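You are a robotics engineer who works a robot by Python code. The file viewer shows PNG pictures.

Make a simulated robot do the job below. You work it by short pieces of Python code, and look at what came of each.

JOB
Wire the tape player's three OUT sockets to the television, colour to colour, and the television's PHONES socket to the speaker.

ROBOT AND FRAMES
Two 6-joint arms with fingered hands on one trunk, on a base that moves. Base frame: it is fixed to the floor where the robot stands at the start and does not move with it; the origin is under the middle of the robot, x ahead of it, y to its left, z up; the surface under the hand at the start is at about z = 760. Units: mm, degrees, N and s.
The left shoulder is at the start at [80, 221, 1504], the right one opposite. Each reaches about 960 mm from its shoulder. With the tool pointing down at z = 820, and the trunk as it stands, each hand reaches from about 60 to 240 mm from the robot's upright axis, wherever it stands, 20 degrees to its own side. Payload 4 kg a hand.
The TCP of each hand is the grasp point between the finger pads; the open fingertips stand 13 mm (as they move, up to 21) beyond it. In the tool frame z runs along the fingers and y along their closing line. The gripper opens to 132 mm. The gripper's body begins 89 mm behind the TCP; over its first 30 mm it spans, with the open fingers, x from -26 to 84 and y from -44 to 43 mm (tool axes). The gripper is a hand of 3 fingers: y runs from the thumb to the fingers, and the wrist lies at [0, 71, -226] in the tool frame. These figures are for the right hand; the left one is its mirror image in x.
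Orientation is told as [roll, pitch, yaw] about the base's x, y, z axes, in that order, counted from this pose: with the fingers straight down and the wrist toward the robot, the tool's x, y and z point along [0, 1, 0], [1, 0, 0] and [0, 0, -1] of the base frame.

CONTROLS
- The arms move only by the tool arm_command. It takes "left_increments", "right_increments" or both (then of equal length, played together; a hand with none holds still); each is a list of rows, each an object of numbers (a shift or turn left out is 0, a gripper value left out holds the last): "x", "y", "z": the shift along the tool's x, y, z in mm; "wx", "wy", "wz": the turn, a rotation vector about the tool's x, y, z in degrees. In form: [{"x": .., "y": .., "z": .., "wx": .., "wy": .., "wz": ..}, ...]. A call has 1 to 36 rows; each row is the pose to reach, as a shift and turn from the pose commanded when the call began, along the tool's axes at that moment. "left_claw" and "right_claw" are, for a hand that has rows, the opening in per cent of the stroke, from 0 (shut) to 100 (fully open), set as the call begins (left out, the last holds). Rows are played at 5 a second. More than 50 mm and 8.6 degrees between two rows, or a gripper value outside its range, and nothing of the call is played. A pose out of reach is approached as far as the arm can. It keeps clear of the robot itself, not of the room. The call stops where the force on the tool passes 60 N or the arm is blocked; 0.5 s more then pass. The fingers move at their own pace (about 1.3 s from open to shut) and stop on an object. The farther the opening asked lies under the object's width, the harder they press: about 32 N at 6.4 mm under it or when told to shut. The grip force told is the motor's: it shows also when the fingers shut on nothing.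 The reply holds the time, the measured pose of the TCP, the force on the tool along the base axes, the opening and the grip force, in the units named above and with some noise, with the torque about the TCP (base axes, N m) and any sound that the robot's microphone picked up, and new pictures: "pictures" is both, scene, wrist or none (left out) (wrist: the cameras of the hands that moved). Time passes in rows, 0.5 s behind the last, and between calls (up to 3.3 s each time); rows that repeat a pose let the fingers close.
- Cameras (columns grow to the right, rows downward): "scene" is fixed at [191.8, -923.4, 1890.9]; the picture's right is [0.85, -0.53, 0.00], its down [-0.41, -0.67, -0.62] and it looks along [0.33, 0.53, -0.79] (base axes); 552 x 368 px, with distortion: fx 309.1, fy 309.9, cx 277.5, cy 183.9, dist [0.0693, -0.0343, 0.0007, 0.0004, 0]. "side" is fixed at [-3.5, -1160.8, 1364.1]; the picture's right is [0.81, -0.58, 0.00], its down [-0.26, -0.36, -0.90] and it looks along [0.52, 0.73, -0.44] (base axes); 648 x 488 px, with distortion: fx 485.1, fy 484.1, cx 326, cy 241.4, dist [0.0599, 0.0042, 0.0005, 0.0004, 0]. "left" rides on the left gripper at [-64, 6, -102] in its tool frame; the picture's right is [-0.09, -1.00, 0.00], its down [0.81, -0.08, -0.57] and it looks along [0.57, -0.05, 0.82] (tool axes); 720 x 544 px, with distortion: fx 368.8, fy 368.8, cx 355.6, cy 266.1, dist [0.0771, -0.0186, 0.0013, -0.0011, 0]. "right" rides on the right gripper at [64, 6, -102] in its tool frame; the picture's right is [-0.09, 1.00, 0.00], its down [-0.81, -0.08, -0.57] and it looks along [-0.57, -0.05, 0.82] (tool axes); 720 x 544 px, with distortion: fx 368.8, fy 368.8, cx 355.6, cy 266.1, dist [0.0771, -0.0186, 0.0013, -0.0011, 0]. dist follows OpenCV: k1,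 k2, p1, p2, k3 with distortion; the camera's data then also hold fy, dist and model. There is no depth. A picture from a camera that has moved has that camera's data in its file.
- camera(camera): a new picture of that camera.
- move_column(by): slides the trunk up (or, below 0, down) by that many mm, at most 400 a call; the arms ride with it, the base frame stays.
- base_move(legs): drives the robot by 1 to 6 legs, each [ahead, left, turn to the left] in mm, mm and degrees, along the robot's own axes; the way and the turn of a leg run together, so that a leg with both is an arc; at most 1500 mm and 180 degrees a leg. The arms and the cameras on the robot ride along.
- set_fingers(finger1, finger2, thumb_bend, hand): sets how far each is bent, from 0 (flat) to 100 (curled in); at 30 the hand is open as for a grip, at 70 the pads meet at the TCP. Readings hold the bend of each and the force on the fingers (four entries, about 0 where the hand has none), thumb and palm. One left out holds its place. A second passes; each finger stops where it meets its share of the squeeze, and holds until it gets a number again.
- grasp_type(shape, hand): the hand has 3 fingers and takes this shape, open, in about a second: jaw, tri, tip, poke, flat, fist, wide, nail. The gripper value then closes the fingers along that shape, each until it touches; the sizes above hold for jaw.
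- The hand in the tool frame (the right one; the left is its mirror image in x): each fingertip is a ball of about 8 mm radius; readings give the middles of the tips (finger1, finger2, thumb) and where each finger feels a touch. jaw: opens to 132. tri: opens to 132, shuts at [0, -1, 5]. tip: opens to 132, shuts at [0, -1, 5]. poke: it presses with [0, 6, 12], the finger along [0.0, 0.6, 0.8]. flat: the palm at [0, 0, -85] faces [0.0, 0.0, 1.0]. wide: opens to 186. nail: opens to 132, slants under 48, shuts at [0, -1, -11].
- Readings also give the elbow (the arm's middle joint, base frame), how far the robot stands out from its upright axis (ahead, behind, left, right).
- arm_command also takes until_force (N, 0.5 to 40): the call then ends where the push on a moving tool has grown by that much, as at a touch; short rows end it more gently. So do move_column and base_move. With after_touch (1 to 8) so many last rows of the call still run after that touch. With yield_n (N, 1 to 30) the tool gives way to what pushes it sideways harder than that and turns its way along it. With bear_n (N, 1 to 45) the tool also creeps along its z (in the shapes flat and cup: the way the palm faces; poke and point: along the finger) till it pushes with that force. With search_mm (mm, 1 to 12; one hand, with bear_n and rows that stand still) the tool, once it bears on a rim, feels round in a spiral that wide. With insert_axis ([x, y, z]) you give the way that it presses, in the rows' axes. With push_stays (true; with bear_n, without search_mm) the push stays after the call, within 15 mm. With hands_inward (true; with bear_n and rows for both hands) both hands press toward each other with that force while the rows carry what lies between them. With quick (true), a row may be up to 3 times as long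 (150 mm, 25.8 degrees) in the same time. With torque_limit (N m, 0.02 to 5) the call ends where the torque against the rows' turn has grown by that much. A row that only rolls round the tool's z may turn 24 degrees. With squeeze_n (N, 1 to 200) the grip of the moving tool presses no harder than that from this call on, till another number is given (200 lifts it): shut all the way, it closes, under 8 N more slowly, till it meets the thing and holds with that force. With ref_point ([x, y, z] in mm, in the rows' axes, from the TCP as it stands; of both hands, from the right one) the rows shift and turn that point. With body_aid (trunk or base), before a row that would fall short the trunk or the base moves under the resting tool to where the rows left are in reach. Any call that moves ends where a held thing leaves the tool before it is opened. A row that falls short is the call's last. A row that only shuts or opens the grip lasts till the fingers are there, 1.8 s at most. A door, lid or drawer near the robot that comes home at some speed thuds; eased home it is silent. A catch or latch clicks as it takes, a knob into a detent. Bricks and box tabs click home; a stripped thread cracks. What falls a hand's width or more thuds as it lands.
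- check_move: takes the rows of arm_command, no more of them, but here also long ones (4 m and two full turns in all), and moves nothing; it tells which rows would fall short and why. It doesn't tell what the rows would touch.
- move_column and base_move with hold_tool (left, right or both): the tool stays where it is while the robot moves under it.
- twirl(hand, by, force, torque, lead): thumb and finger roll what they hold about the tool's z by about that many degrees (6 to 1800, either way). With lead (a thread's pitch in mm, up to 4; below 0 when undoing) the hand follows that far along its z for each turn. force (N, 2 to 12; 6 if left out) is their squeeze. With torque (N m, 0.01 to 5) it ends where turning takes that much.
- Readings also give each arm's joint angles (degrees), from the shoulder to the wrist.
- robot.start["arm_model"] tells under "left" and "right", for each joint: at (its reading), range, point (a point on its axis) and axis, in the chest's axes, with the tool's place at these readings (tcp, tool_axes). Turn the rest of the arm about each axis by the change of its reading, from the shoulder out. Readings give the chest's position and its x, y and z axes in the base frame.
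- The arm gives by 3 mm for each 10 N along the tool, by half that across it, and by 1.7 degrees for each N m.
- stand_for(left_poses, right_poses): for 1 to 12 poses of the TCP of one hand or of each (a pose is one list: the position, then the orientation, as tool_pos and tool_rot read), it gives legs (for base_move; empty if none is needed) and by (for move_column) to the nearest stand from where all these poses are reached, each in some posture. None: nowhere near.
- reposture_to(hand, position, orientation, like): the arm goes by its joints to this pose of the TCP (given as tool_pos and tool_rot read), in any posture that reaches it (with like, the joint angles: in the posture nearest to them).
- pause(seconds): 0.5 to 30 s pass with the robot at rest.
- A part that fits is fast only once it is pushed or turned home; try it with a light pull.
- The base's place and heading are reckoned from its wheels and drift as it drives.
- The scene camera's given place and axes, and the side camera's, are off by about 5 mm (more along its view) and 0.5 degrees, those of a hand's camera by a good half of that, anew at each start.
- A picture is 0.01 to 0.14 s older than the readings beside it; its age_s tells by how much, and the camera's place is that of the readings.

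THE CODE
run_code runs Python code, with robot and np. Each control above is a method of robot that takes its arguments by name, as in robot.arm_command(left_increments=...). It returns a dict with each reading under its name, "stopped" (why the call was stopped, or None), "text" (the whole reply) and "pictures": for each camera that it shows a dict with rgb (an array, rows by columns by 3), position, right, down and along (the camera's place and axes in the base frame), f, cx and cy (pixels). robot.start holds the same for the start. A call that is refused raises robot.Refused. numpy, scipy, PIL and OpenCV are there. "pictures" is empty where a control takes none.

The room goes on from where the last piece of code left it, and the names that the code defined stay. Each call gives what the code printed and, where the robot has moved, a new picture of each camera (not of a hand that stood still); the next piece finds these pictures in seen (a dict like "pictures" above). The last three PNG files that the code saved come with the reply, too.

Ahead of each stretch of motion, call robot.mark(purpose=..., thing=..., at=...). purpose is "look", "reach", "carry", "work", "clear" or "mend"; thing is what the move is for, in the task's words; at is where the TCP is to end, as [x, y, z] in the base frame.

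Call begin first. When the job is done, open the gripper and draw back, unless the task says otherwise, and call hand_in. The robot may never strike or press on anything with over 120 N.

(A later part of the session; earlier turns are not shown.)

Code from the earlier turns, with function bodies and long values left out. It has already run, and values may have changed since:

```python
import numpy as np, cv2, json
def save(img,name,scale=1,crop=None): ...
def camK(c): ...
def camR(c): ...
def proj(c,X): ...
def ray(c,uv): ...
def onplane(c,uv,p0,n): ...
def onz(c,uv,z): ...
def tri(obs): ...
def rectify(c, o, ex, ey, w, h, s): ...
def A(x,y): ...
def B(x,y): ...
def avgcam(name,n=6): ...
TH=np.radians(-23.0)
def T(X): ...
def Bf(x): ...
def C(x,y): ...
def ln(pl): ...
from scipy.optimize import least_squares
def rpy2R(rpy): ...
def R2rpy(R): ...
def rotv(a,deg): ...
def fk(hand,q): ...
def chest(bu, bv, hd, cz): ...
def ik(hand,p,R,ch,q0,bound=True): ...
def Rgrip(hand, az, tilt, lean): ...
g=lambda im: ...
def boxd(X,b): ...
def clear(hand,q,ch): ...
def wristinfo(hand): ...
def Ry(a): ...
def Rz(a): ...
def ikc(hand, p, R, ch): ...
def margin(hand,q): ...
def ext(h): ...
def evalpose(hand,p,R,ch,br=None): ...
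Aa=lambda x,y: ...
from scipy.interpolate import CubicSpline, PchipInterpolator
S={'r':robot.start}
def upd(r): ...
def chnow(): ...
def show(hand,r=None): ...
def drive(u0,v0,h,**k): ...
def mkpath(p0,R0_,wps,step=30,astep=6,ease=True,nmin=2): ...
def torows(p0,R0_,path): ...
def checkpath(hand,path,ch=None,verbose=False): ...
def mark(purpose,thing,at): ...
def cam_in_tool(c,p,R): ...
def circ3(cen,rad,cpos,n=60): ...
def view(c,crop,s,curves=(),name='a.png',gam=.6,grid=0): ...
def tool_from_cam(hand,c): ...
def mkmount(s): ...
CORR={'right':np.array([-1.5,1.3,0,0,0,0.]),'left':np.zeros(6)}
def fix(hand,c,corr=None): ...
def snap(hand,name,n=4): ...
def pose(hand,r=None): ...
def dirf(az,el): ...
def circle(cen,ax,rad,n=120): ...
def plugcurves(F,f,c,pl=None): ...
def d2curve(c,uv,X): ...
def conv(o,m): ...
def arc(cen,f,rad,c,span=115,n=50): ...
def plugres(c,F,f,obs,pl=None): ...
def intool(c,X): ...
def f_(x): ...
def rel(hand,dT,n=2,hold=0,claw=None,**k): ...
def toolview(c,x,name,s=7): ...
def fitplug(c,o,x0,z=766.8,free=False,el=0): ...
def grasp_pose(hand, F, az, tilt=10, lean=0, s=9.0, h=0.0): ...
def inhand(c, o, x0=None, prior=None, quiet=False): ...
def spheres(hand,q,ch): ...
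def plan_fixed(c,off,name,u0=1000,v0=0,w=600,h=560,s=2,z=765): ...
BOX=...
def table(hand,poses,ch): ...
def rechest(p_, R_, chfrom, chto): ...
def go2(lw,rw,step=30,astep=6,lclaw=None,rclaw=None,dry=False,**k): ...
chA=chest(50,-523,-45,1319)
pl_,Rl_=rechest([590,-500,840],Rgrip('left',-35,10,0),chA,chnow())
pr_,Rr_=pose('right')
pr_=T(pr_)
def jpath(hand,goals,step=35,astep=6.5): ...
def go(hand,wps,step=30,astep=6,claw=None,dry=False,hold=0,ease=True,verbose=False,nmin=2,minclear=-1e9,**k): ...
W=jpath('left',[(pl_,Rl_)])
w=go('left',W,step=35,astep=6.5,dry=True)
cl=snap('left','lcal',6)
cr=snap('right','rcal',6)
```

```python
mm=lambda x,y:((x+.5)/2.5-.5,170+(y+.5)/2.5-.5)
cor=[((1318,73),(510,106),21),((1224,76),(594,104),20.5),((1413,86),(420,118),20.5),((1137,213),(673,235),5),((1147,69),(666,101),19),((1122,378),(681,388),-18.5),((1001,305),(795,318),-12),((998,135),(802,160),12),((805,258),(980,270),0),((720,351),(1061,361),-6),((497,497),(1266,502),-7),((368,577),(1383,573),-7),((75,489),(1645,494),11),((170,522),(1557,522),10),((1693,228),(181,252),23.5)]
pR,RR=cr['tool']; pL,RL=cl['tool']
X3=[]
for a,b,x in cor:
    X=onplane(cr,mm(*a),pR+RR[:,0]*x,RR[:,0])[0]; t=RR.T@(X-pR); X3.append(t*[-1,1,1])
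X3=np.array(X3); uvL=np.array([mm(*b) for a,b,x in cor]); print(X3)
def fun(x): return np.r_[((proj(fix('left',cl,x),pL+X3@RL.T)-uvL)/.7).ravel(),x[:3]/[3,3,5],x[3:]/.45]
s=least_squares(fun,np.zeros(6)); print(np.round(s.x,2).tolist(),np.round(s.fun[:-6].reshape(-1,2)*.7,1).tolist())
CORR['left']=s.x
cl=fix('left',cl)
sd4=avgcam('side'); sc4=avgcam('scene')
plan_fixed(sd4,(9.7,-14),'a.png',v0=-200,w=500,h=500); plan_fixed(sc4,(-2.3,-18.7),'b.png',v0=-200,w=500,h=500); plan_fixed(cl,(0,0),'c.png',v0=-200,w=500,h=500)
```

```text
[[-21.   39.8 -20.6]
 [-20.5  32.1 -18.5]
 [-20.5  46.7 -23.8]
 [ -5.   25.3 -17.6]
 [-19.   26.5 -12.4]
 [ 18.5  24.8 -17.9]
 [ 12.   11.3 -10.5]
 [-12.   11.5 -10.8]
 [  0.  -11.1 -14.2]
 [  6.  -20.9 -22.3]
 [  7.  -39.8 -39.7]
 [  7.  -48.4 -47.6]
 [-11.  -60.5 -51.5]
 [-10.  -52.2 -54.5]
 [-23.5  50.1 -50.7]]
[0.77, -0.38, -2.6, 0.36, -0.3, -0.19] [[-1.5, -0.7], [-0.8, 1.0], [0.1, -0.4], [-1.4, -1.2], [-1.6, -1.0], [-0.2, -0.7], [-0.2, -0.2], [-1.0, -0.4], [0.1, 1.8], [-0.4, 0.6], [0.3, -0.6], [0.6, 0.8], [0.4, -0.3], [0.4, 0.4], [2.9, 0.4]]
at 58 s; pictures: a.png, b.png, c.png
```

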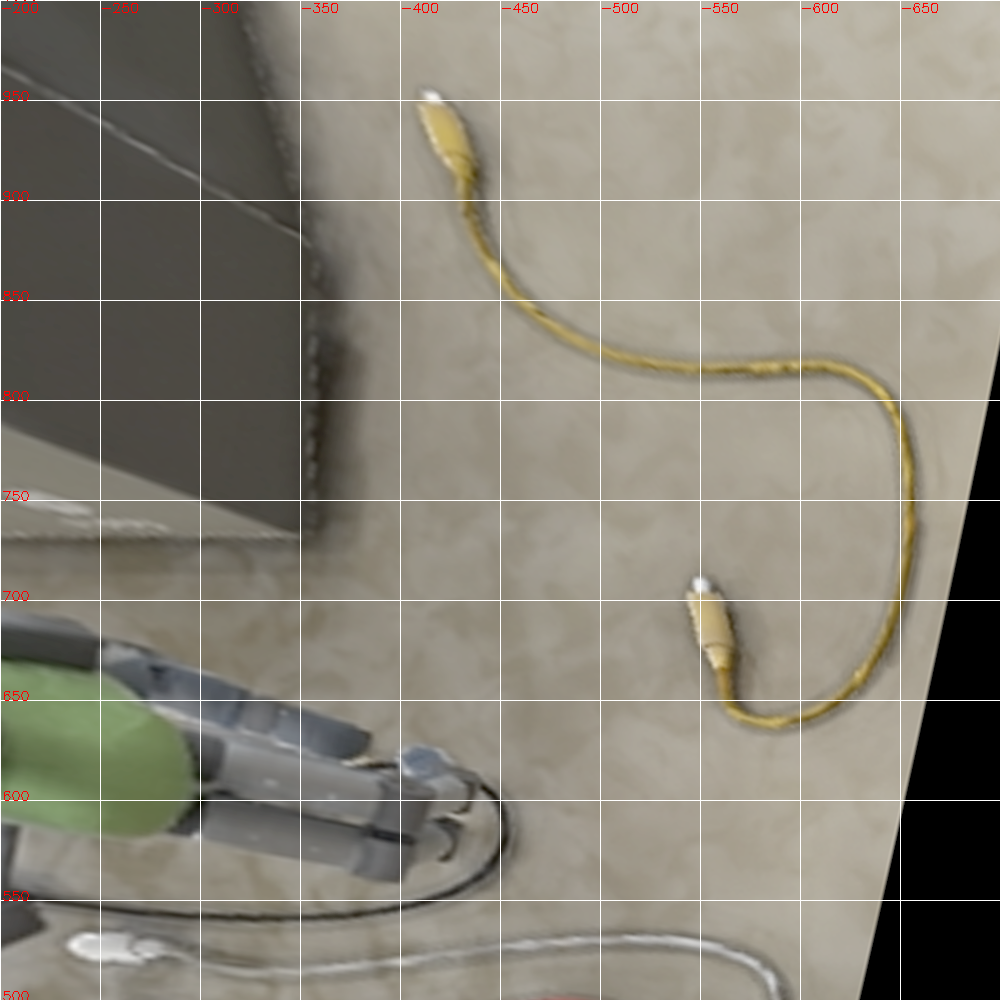

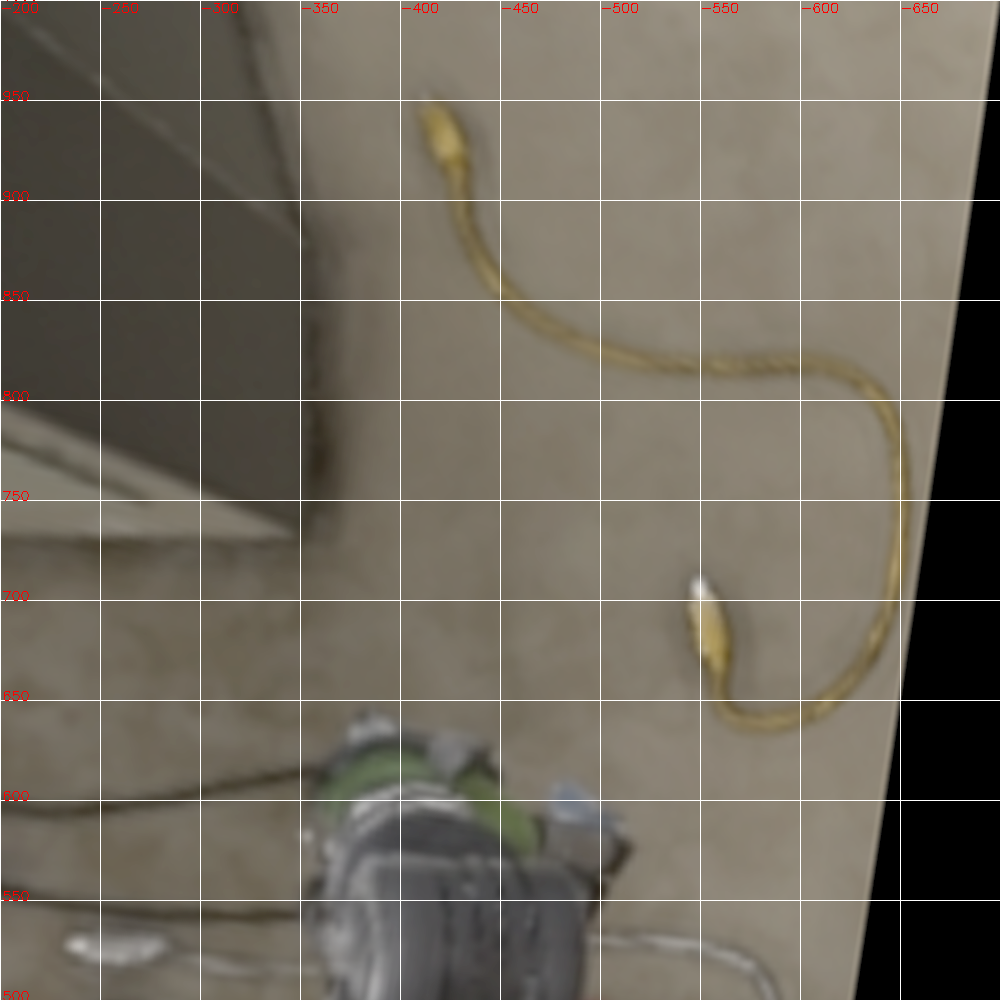

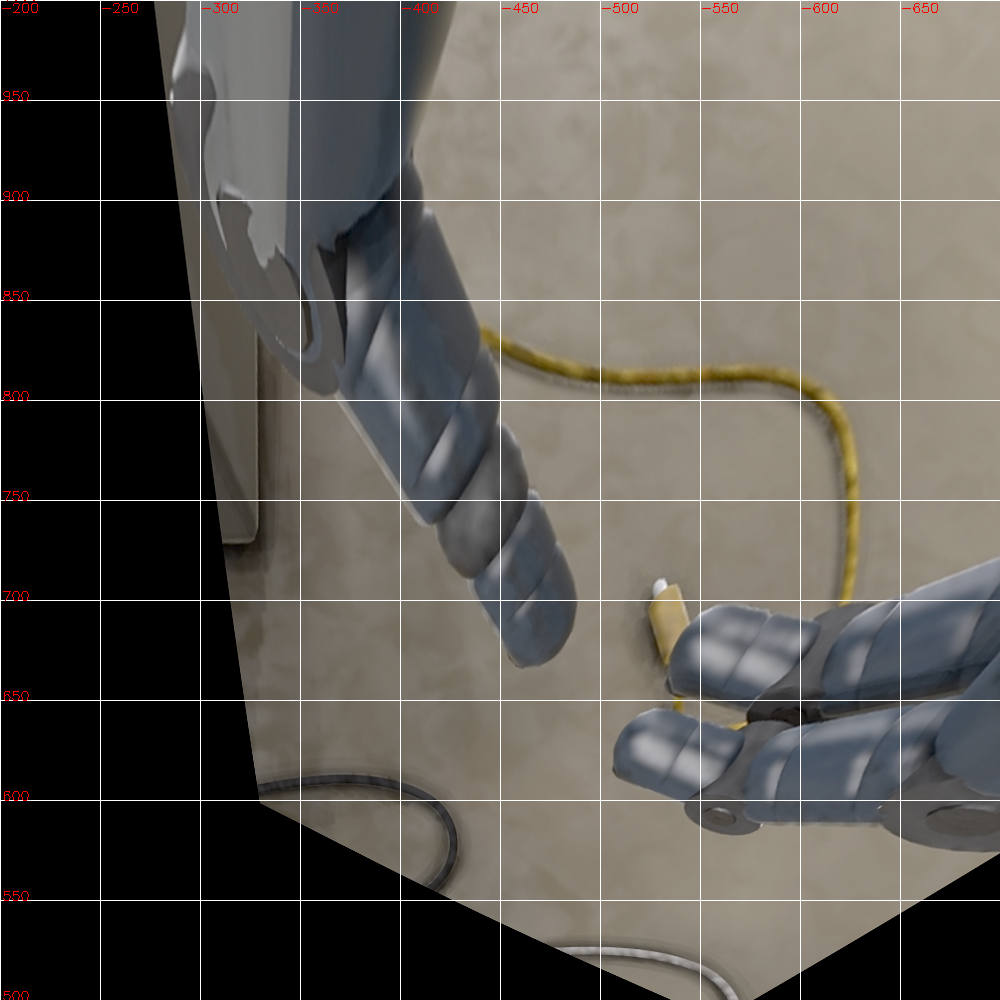

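```python
OFF=np.array([-2,22,0.])
BOX['tvback']=([885,-343,760],[1110,-10,1090])
cp,cR=chnow()
pg,Rg=grasp_pose('left',[945,-393],13,10,-3); print(pg)
for dz in (-50,-70,-90):
    print(dz); table('left',[('g',pg,Rg),('pre',pg+[-8,-8,40],Rg)],(cp+[0,0,dz],cR))
wps=[([760,-450,865],Rgrip('left',-12,10,0)),(pg+[-8,-10,40+80],Rg)]
go('left',wps,dry=True,verbose=True)
```

```text
[ 926.9 -398.2  759.5]
-50
   g [ 36.2  51.    0.   31.9 -38.  -87.8 -65. ] m 27 D 710 (3.8, 'table', 'dip')
   pre [ 35.4  46.8   0.   46.7 -38.2 -96.6 -70.9] m 18 D 688 (8.6, 'tv', 'thumbknuckle')
-70
   g [ 36.2  49.5   0.   38.1 -38.  -91.5 -68. ] m 23 D 702 (3.8, 'table', 'dip')
   pre [ 35.4  46.7   0.   50.2 -38.5 -99.2 -73.1] m 16 D 682 (8.6, 'tv', 'thumbknuckle')
-90
   g [ 36.2  48.8   0.   42.9 -38.2 -94.7 -70.4] m 20 D 695 (3.8, 'table', 'dip')
   pre [  35.4   46.9    0.    53.2  -38.9 -101.7  -75.1] m 13 D 675 (8.6, 'tv', 'thumbknuckle')
0 [ 605.3 -465.5  841.3] [  21.6   -9.5    0.   126.   -38.3  -96.6 -107.7] 394 (84.0, 'table', 'dip')
1 [ 631.8 -464.7  846.1] [  22.9   -4.9    0.   122.4  -38.9  -98.3 -107.1] 413 (88.7, 'table', 'dip')
2 [ 658.2 -463.3  850.5] [  24.1   -0.5    0.   118.4  -39.6  -99.8 -106.2] 433 (77.7, 'tv', 'thumbknuckle')
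3 [ 684.5 -461.1  854.7] [  25.2    3.9    0.   114.2  -40.2 -100.9 -105. ] 454 (63.6, 'tv', 'thumbknuckle')
4 [ 710.7 -458.2  858.6] [  26.3    8.1    0.   109.6  -40.7 -101.7 -103.6] 476 (54.2, 'tv', 'thumbknuckle')
5 [ 736.6 -454.4  862.1] [  27.4   12.3    0.   104.7  -41.1 -102.3 -101.8] 499 (49.5, 'tv', 'thumbknuckle')
6 [ 762.4 -449.5  865.3] [  28.5   16.4    0.    99.5  -41.5 -102.6  -99.7] 522 (44.3, 'tv', 'thumbknuckle')
7 [ 788.  -444.1  868.2] [  29.7   20.7    0.    93.7  -41.5 -103.3  -96.5] 546 (38.3, 'tv', 'thumbknuckle')
8 [ 813.8 -438.2  870.9] [  30.8   25.2    0.    87.4  -41.4 -103.7  -93. ] 571 (32.2, 'tv', 'thumbknuckle')
9 [ 839.5 -431.9  873.4] [  31.9   29.8    0.    80.5  -41.1 -103.8  -89.1] 597 (26.0, 'tv', 'thumbknuckle')
10 [ 865.2 -425.   875.7] [  33.    34.6    0.    72.7  -40.6 -103.5  -84.8] 623 (19.5, 'tv', 'thumbknuckle')
11 [ 890.9 -417.5  877.7] [  34.    40.     0.    63.7  -39.8 -102.6  -80. ] 649 (12.6, 'tv', 'thumbknuckle')
12 [ 910.  -411.3  879. ] [  34.8   44.5    0.    55.9  -39.1 -101.4  -76. ] 669 (8.5, 'tv', 'thumbknuckle')
13 [ 918.9 -408.2  879.5] [  35.2   46.8    0.    51.7  -38.7 -100.6  -73.9] 678 (10.0, 'tv', 'thumbknuckle')
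path n 14 margin 11.2 Dmax 678 clear (8.5, 'tv', 'thumbknuckle') maxdq 8.9 end q [  35.2   46.8    0.    51.7  -38.7 -100.6  -73.9]
at 58 s; pictures: none, as the robot has not moved
```

```python
wps=[([760,-455,865],Rgrip('left',-12,10,0)),(pg+[-22,-20,42+75],Rg)]
r=go('left',wps,minclear=10)
r=upd(robot.move_column(by=-75)); show('left')
c=snap('left','y2pre'); p,R=c['tool']; print(T(p),R2rpy(R))
m=view(c,(280,170,460,330),6,plugcurves(Bf([945,-393,766.8]),dirf(22,0),c))
```

```text
path n 13 margin 10.4 Dmax 667 clear (14.5, 'tv', 'thumbknuckle') maxdq 8.8 end q [  34.2   43.8    0.    56.6  -39.  -102.8  -74.4]
t 61.3 stop: None | T pos [ 906.  -415.5  872.8] F(T) [ 0.8  0.6 -0.1] M [-0.04, 0.02, 0.01] open 22.3 grip 0.1
   q [34.5, 42.9, 0.0, 58.5, -39.0, -103.3, -75.3] tips [[-11.6, 19.1, -10.5], [12.1, 19.4, -10.8], [0.2, -20.1, -12.7]] ff [0.0, 0.1, 0.0, 0.1, 0.1, 0.0] bend [69.0, 69.0, 48.0]
   > left joints allow a turn about the tool's z of: [90.0, -30.0]
t 62.7 stop: None | T pos [ 906.2 -417.6  802.1] F(T) [-0.5 -0.1  0.6] M [-0.06, 0.01, 0.01] open 22.3 grip 0.1
   q [34.4, 43.0, 0.0, 58.7, -39.0, -103.4, -75.3] tips [[-11.6, 19.1, -10.5], [12.1, 19.4, -10.8], [0.2, -20.1, -12.7]] ff [0.1, 0.0, 0.0, 0.1, 0.0, 0.0] bend [69.0, 69.0, 48.0]
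[ 906.2 -418.4  802.3] [  10.    -2.9 -100. ]
at 63 s; pictures: scene, right, left, side, a.png
```

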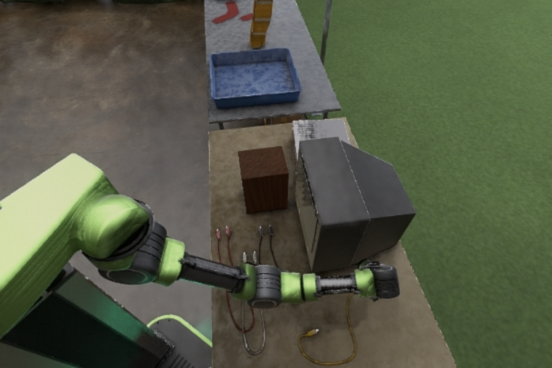

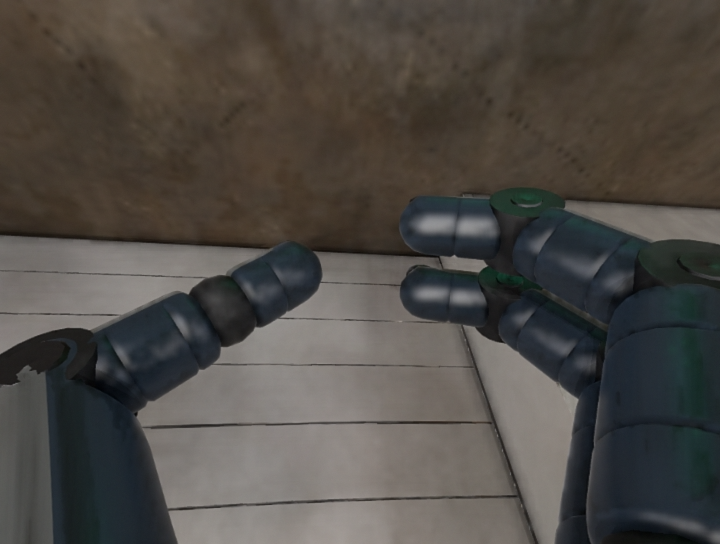

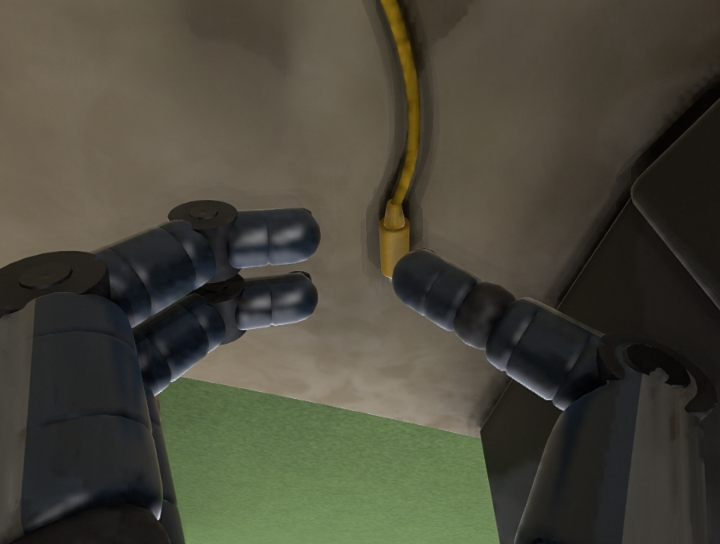

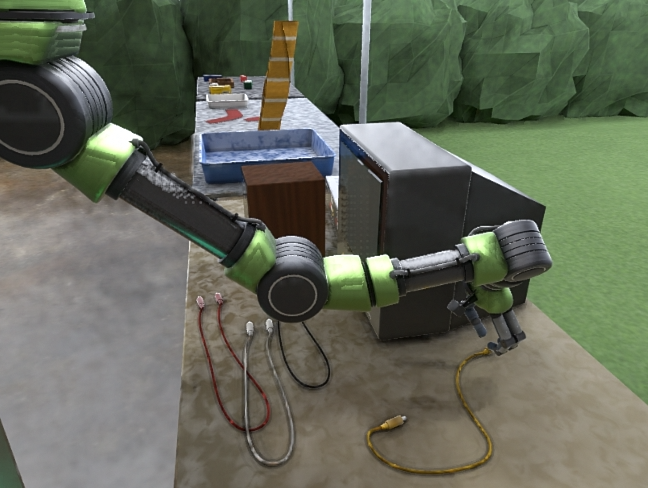

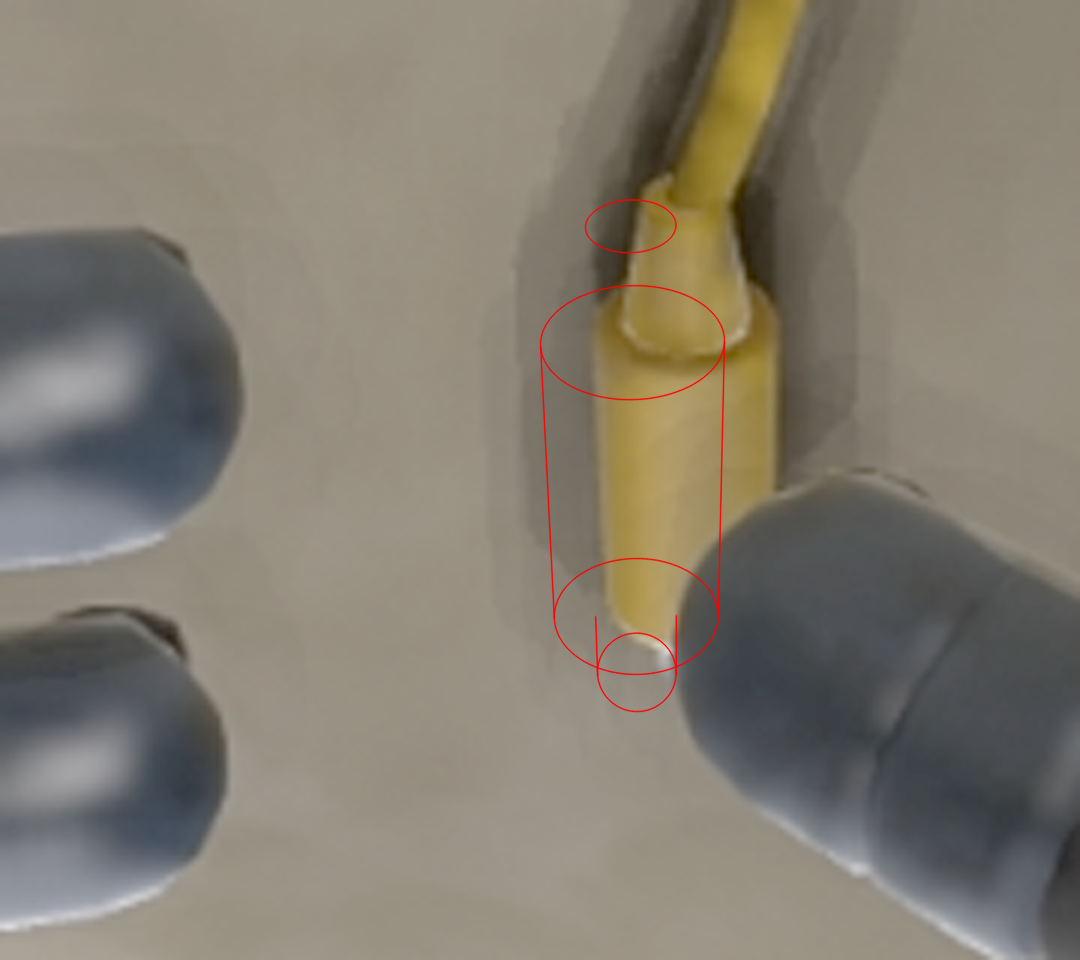

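```python
o=conv({'S':[(594,350),(600,470),(606,580),(779,330),(778,400),(776,480)],'F':[(615,618),(640,638),(665,648)],'B':[(615,345),(650,366),(690,371),(735,362),(765,342)],'E':[(655,205),(685,214),(715,212)]},m)
F,az,_=fitplug(c,o,[942,-390,22]); fitplug(c,o,[942,-390,22],free=True)
for z in (760,765): print('tv side',T(onz(c,[(719,98),(640,178),(632,200),(560,298),(484,428)],z)))
for a in (22,17,13):
    pg,Rg=grasp_pose('left',F,a,10,-3); print(a,pg,'knuckle',T(Bf(pg)+Rg@np.array([0,-71,-45])))
view(c,(460,40,720,460),2.5,name='b.png',gam=.4)
```

```text
plug F [ 940.8 -390.2  766.8] az 22.3 el 0.0 maxres 0.62
plug F [ 939.7 -390.6  767.9] az 22.4 el -0.8 maxres 0.56
tv side [[ 838.5 -322.4  760. ]
 [ 868.3 -321.1  760. ]
 [ 876.9 -316.1  760. ]
 [ 935.  -301.7  760. ]
 [1087.7 -252.2  760. ]]
tv side [[ 838.  -326.7  765. ]
 [ 866.7 -325.5  765. ]
 [ 875.  -320.6  765. ]
 [ 930.9 -306.8  765. ]
 [1077.9 -259.2  765. ]]
22 [ 923.8 -398.2  759.5] knuckle [ 889.1 -333.2  800.1]
17 [ 923.1 -396.6  759.5] knuckle [ 894.3 -328.9  800.1]
13 [ 922.7 -395.4  759.5] knuckle [ 898.7 -325.8  800.1]
at 63 s; pictures: b.png
```

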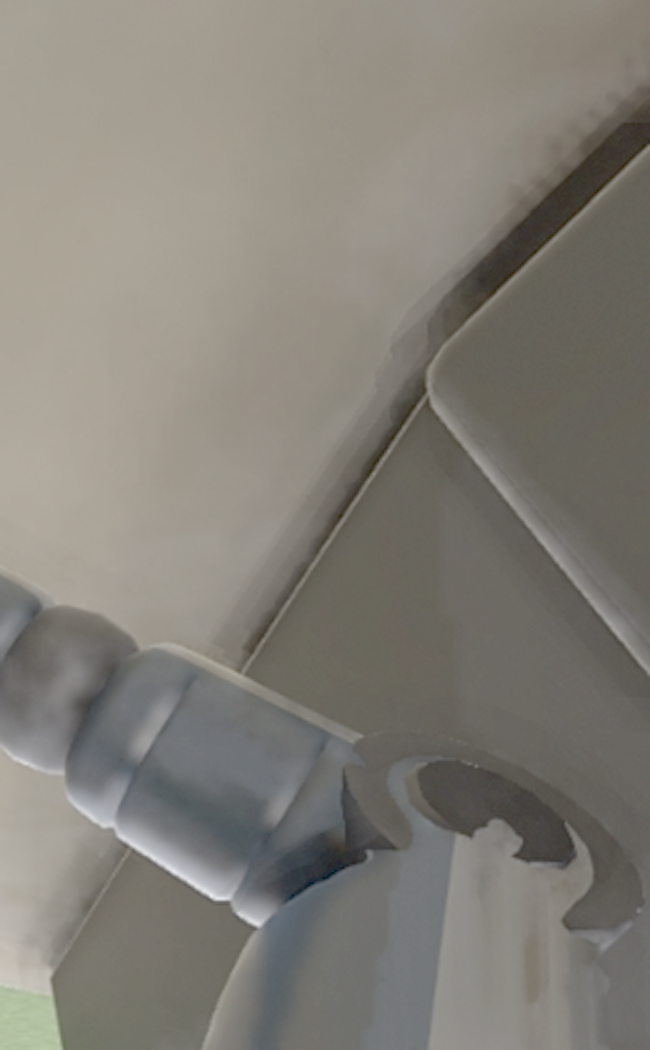

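```python
pg,Rg=grasp_pose('left',F,19,10,-3)
r=go('left',[(pg+[-4,-2,20],Rg),(pg+[0,0,6],Rg)],step=8,astep=3,until_force=4)
c=snap('left','y2pre2'); p,R=c['tool']; print(T(p),R2rpy(R))
m=view(c,(270,180,450,340),6,plugcurves(Bf(F),dirf(az,0),c))
```

```text
path n 8 margin 12.1 Dmax 699 clear (1.5, 'tv', 'thumbknuckle') maxdq 2.9 end q [ 36.   49.2   0.   40.7 -37.6 -97.  -64.4]
t 65.2 stop: None | T pos [ 922.9 -395.8  764.3] F(T) [ 0.9  0.4 -0.6] M [0.04, -0.01, 0.04] open 22.3 grip 0.1
   q [36.4, 48.6, 0.0, 42.0, -37.6, -97.1, -65.3] tips [[-11.6, 19.1, -10.5], [12.1, 19.4, -10.8], [0.2, -20.1, -12.7]] ff [0.1, 0.1, 0.0, 0.0, 0.0, 0.0] bend [69.0, 69.0, 48.0]
   > left joints allow a turn about the tool's z of: [100.0, -30.0]
[ 923.1 -395.5  763.9] [ 10.   -2.9 -94.2]
at 65 s; pictures: scene, left, side, a.png
```

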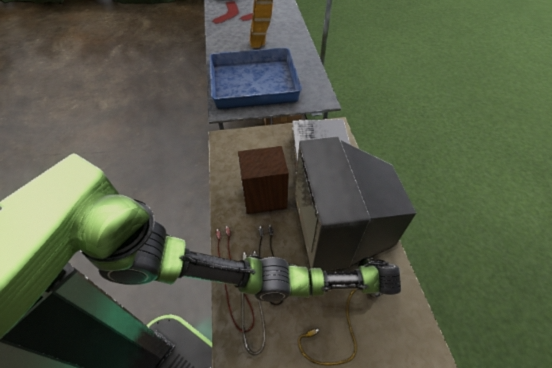

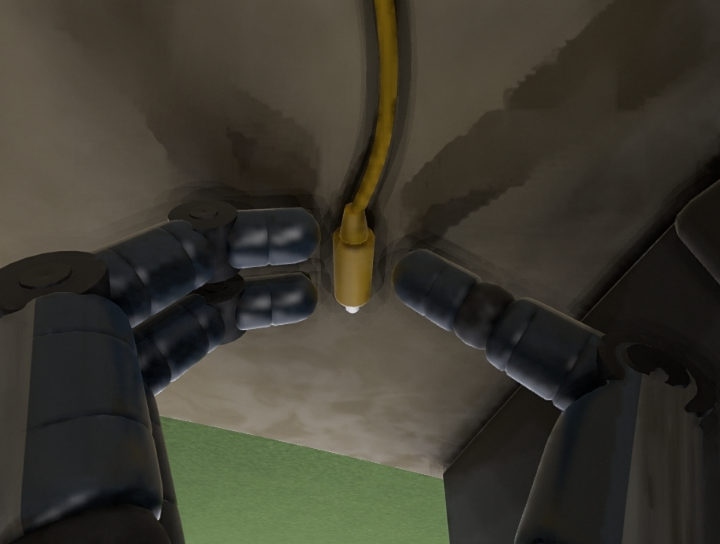

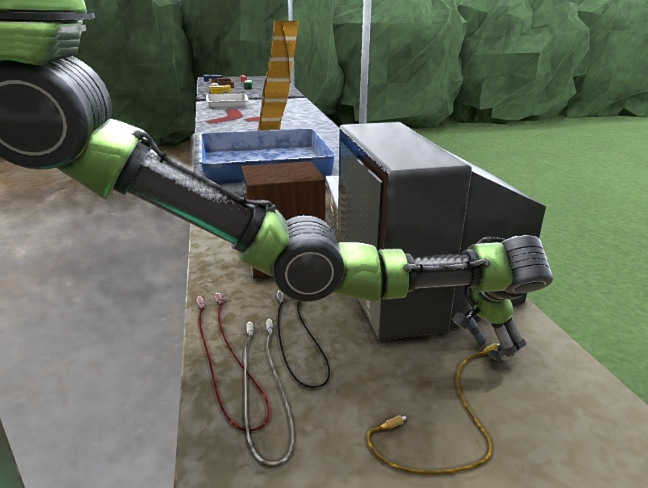

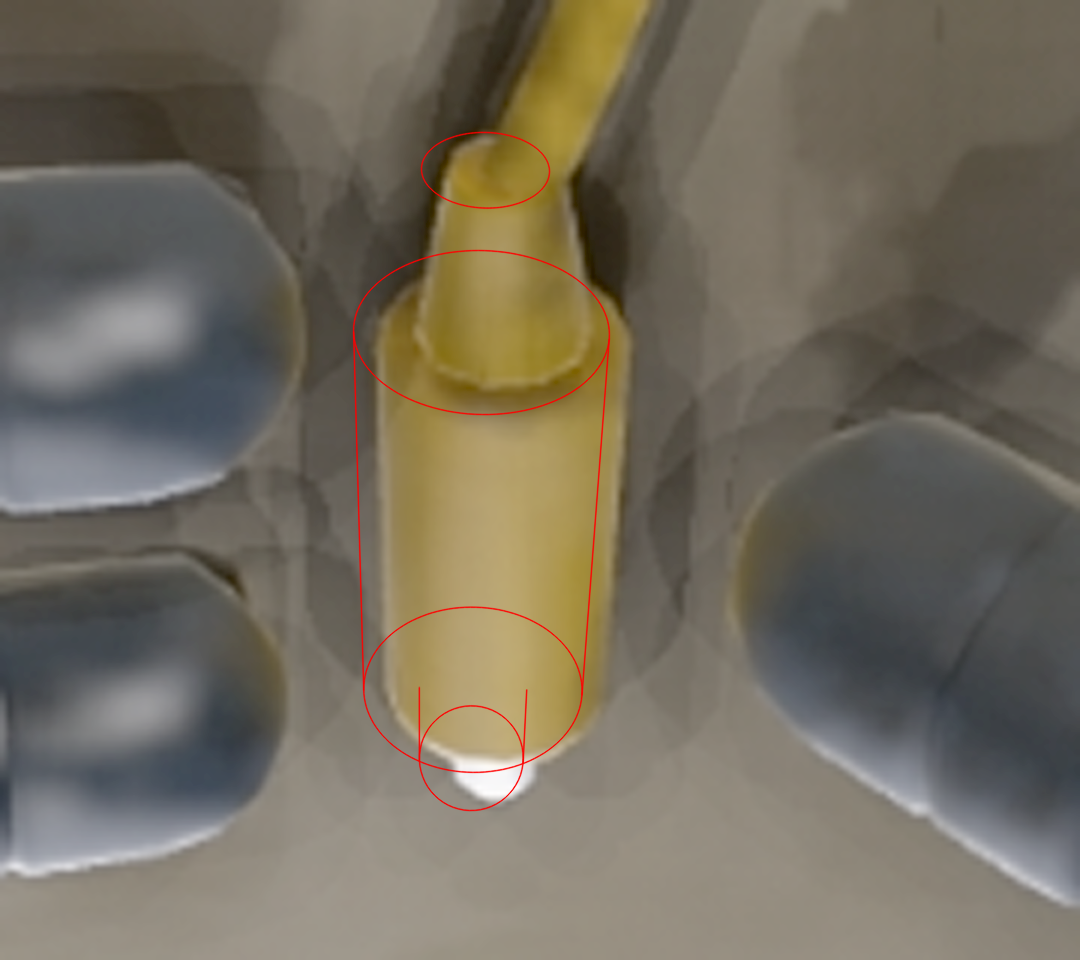

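```python
def close_lift(hand,dT,sq=10,lift=32):
    r=rel(hand,dT,n=1,hold=3,bear_n=3)
    r=rel(hand,[0,0,0],n=1,hold=3,claw=0,squeeze_n=sq,bear_n=3)
    return r
r=close_lift('left',[-1.5,0,-2.5])
mark('carry','yellow plug to the television',[712,-40,797])
r=rel('left',[-3,-3,32],n=4)
c=snap('left','y2lift'); p,R=c['tool']; print(T(p),R2rpy(R))
m=view(c,(270,180,450,340),6)
```

```text
t 66.2 stop: None | T pos [ 922.8 -394.6  759.5] F(T) [-0.1  0.4  4.2] M [0.06, 0.03, -0.05] open 22.5 grip 0.1
   q [36.4, 48.4, 0.0, 41.7, -37.7, -96.6, -65.0] tips [[-11.6, 19.1, -10.5], [12.1, 19.4, -10.8], [0.2, -20.1, -12.7]] ff [0.0, 0.0, 0.0, 0.0, 3.5, 0.0] bend [69.0, 69.0, 48.0]
   > left_mean force: [0.62, 0.21, 2.33]
   > left_touch: [-, -, [-5.0, -18.3, -1.8]]
   > right_mean force: [0.13, -0.09, 0.12]
   > left joints allow a turn about the tool's z of: [100.0, -30.0]
t 68.0 stop: None | T pos [ 922.3 -394.9  758.4] F(T) [ 0.1 -0.1  1.7] M [-0.01, 0.03, 0.01] open 7.4 grip 10.1
   q [36.4, 48.4, 0.0, 41.5, -37.5, -96.6, -64.9] tips [[-11.4, 11.8, -11.1], [11.4, 11.4, -11.0], [0.4, -12.2, -13.3]] ff [4.6, 3.7, 0.0, 0.1, 7.6, 0.0] bend [73.0, 73.0, 55.0]
   > left_mean force: [-0.05, -0.07, 1.96]
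   > left_touch: [[-11.0, 5.1, -9.3], [10.0, 4.3, -6.7], [0.0, -5.5, -11.1]]
   > right_mean force: [-0.11, -0.04, 0.0]
   > left joints allow a turn about the tool's z of: [100.0, -20.0]
t 69.3 stop: None | T pos [ 921.  -398.6  789.4] F(T) [ 0.6  0.2 -0.3] M [0.02, -0.0, 0.02] open 7.3 grip 10.1
   q [36.1, 47.3, 0.0, 48.8, -38.1, -101.6, -68.5] tips [[-11.4, 11.8, -11.1], [11.4, 11.4, -11.0], [0.4, -12.2, -13.3]] ff [3.6, 3.6, 0.0, 0.0, 7.0, 0.1] bend [73.0, 73.0, 55.0]
   > left_touch: [[-10.8, 4.8, -8.9], [9.0, 5.4, -6.4], [0.7, -6.5, -10.0]]
   > left joints allow a turn about the tool's z of: [100.0, -50.0]
[ 919.8 -399.6  789.8] [  9.9  -3.  -94.3]
at 69 s; pictures: scene, left, side, a.png
```

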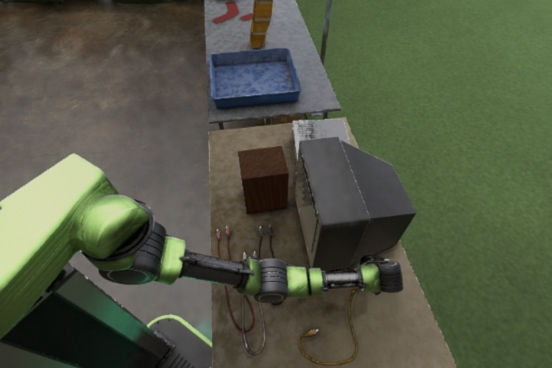

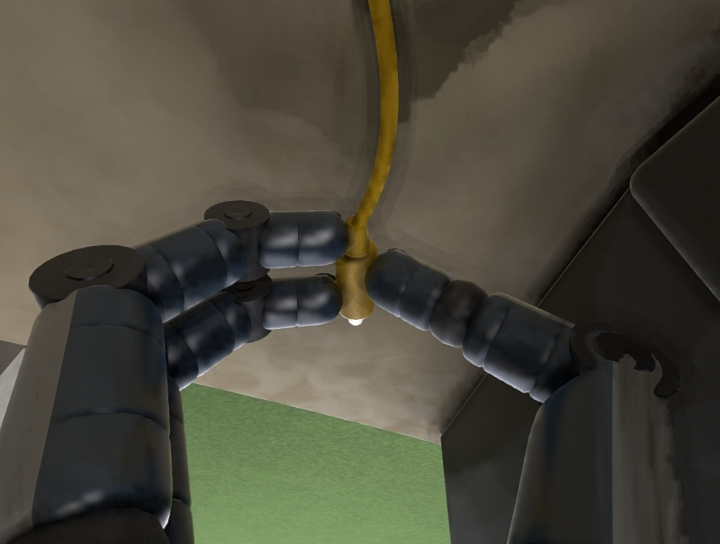

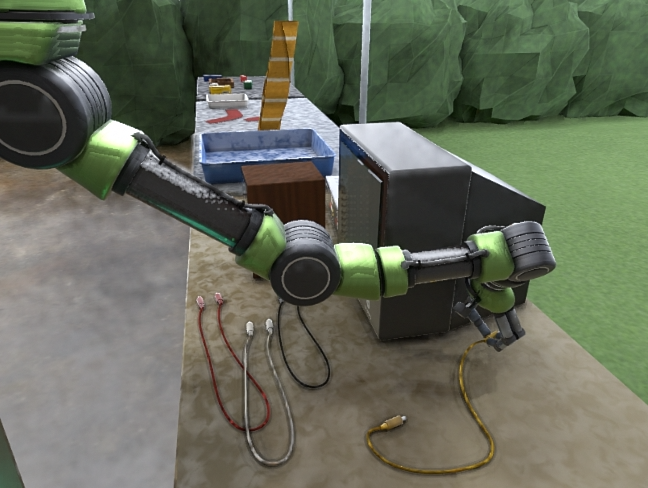

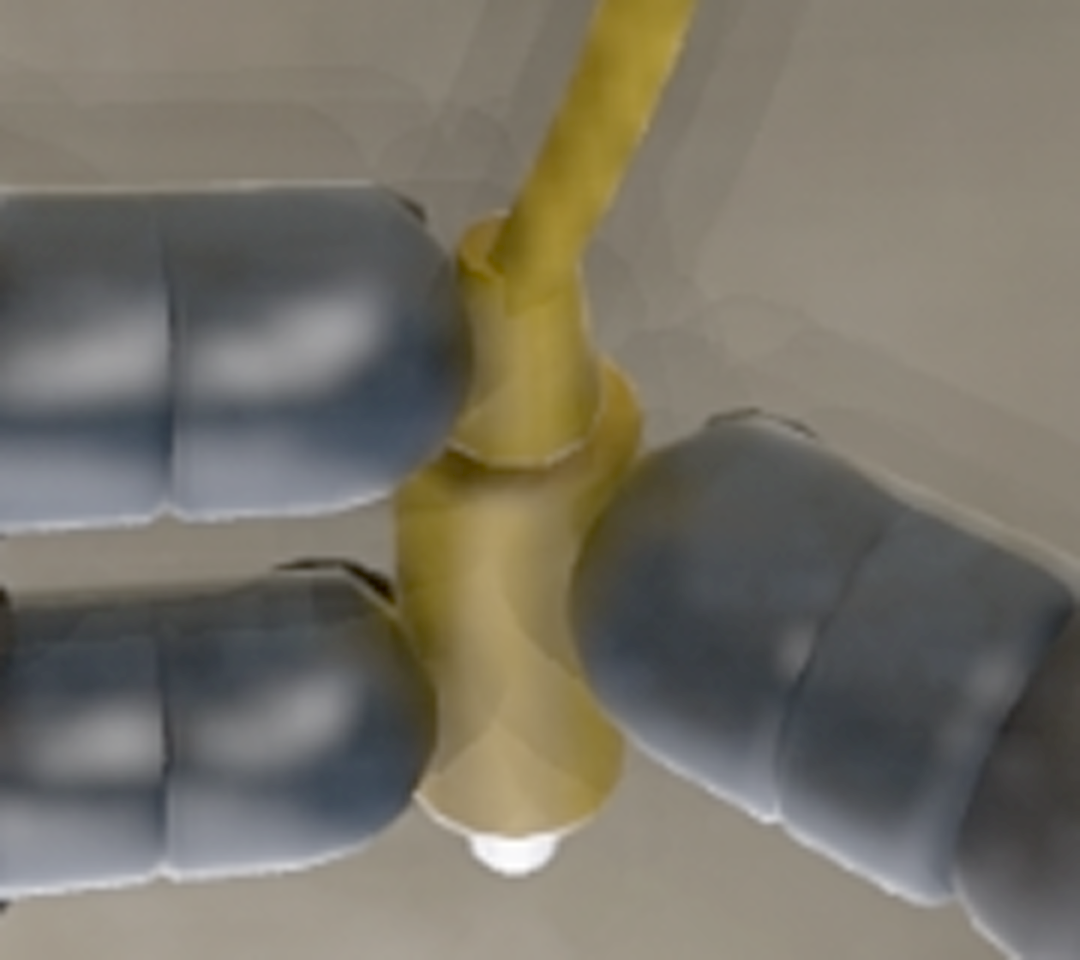

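```python
OFF=np.array([-4,24,0.])
o=conv({'S':[(642,420),(394,510),(398,580),(623,750)],'F':[(422,798),(460,828),(510,838),(565,828),(610,795)],'B':[(450,482),(500,492),(560,487),(610,462)],'T':[(513,877)]},m)
Fh,fh=inhand(c,o,prior=(-7,1.5,10,3))
r=upd(robot.move_column(by=70)); show('left')
wps=[([810,-435,862],Rgrip('left',2,10,0)),([685,-430,855],Rgrip('left',-15,10,10)),([636,-300,840],Rgrip('left',-12,10,24)),([638,-160,818],Rgrip('left',-6,10,35)),([645,-84,800],Rgrip('left',-3,10,38))]
r=go('left',wps,step=26,astep=5,minclear=12)
```

```text
in hand F [22.3 -2.  -1.3] yaw -5.2 pitch 9.3 zc -5.0 sd [0.7 0.1 0.7 0.3 0.5] maxres 0.54 tip [32.1 -2.9  0.3]
t 70.6 stop: None | T pos [ 921.  -398.6  857.5] F(T) [0.7 0.3 0.3] M [0.02, 0.02, -0.03] open 7.3 grip 10.4
   q [36.1, 47.3, 0.0, 49.1, -38.2, -101.8, -68.7] tips [[-11.4, 11.8, -11.1], [11.4, 11.4, -11.0], [0.4, -12.2, -13.3]] ff [3.6, 3.6, 0.0, 0.0, 6.9, 0.0] bend [73.0, 73.0, 55.0]
   > left_touch: [[-11.2, 5.9, -8.3], [8.9, 4.7, -6.1], [0.4, -5.9, -9.2]]
path n 26 margin 8.0 Dmax 675 clear (4.6, 'tv', 'thumbknuckle') maxdq 10.0 end q [ 62.4  -2.6   0.   97.9 -73.6 -59.8 -94.9]
Traceback (most recent call last):
  File "code49", line 7, in <module>
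    r=go('left',wps,step=26,astep=5,minclear=12)
  File "code41", line 20, in go
    assert w[0]>-0.5 and w[1]<719 and w[2][0]>minclear,'path check failed'
           ^^^^^^^^^^^^^^^^^^^^^^^^^^^^^^^^^^^^^^^^^^^
AssertionError: path check failed
at 71 s; pictures: scene, right, left, side
```

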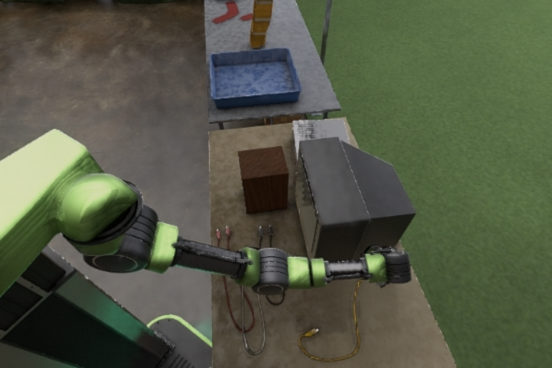

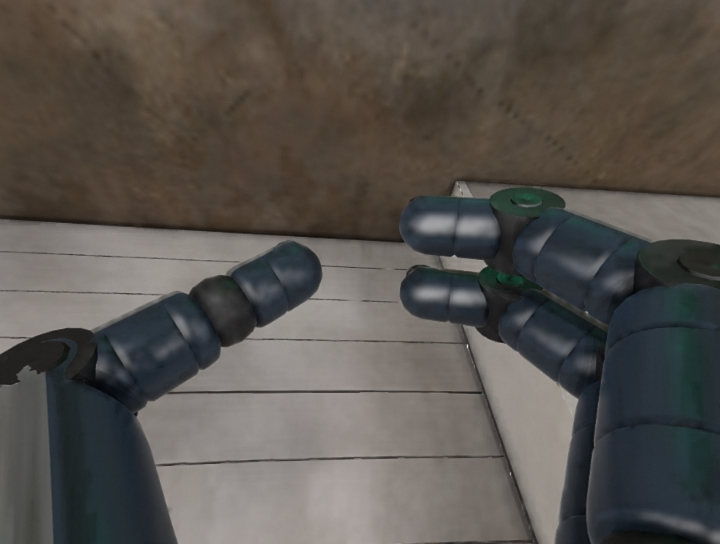

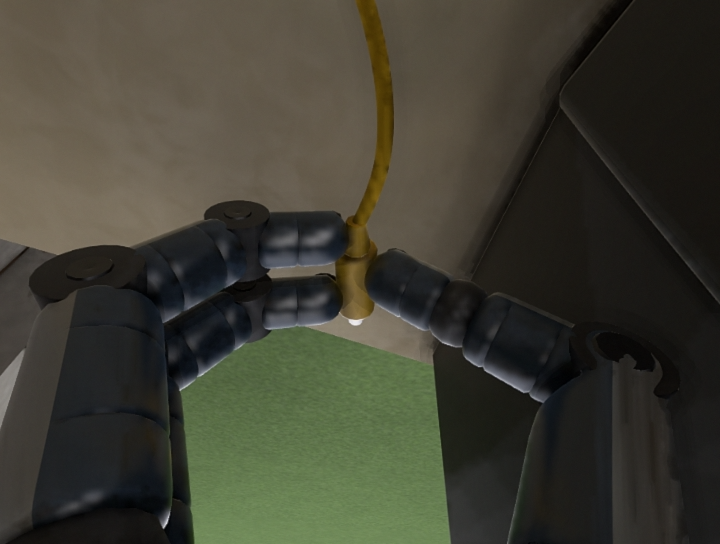

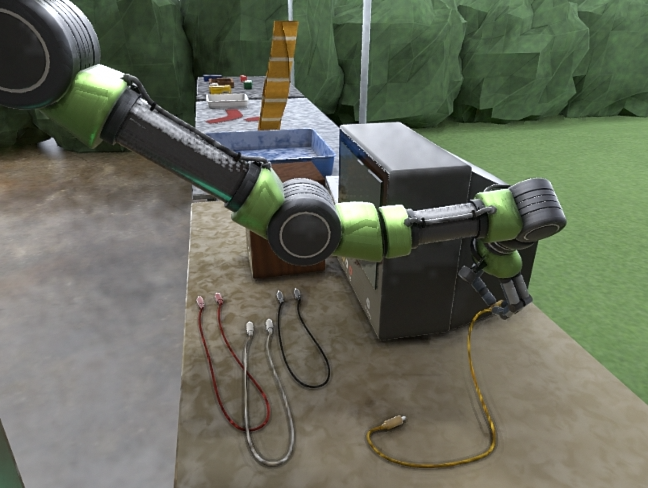

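```python
wps=[([885,-428,860],Rgrip('left',13,10,-2)),([800,-447,860],Rgrip('left',0,10,1))]+wps[1:]
r=go('left',wps,step=26,astep=5,minclear=5)
c=snap('left','tv2',6); p,R=c['tool']; print(T(p),R2rpy(R))
m=view(c,(260,190,560,440),4.5,gam=.5)
```

```text
path n 26 margin 7.9 Dmax 679 clear (9.6, 'tv', 'thumbknuckle') maxdq 8.3 end q [ 62.4  -2.6   0.   97.9 -73.6 -59.8 -94.9]
t 76.3 stop: None | T pos [644.7 -84.3 798.5] F(T) [0.1 0.8 0.2] M [0.02, -0.02, 0.01] open 6.6 grip 10.2
   q [63.2, -2.8, 0.0, 98.4, -72.6, -59.3, -95.9] tips [[-11.4, 11.8, -11.1], [11.4, 11.4, -11.0], [0.1, -12.5, -12.2]] ff [3.7, 4.3, 0.0, 0.0, 7.3, 0.0] bend [73.0, 73.0, 55.0]
   > left_touch: [[-9.3, 4.5, -7.9], [7.6, 4.5, -5.4], [-0.2, -5.5, -10.0]]
   > left joints allow a turn about the tool's z of: [50.0, -120.0]
[642.4 -86.1 798.7] [  10.    37.7 -116. ]
at 76 s; pictures: scene, left, side, a.png
```

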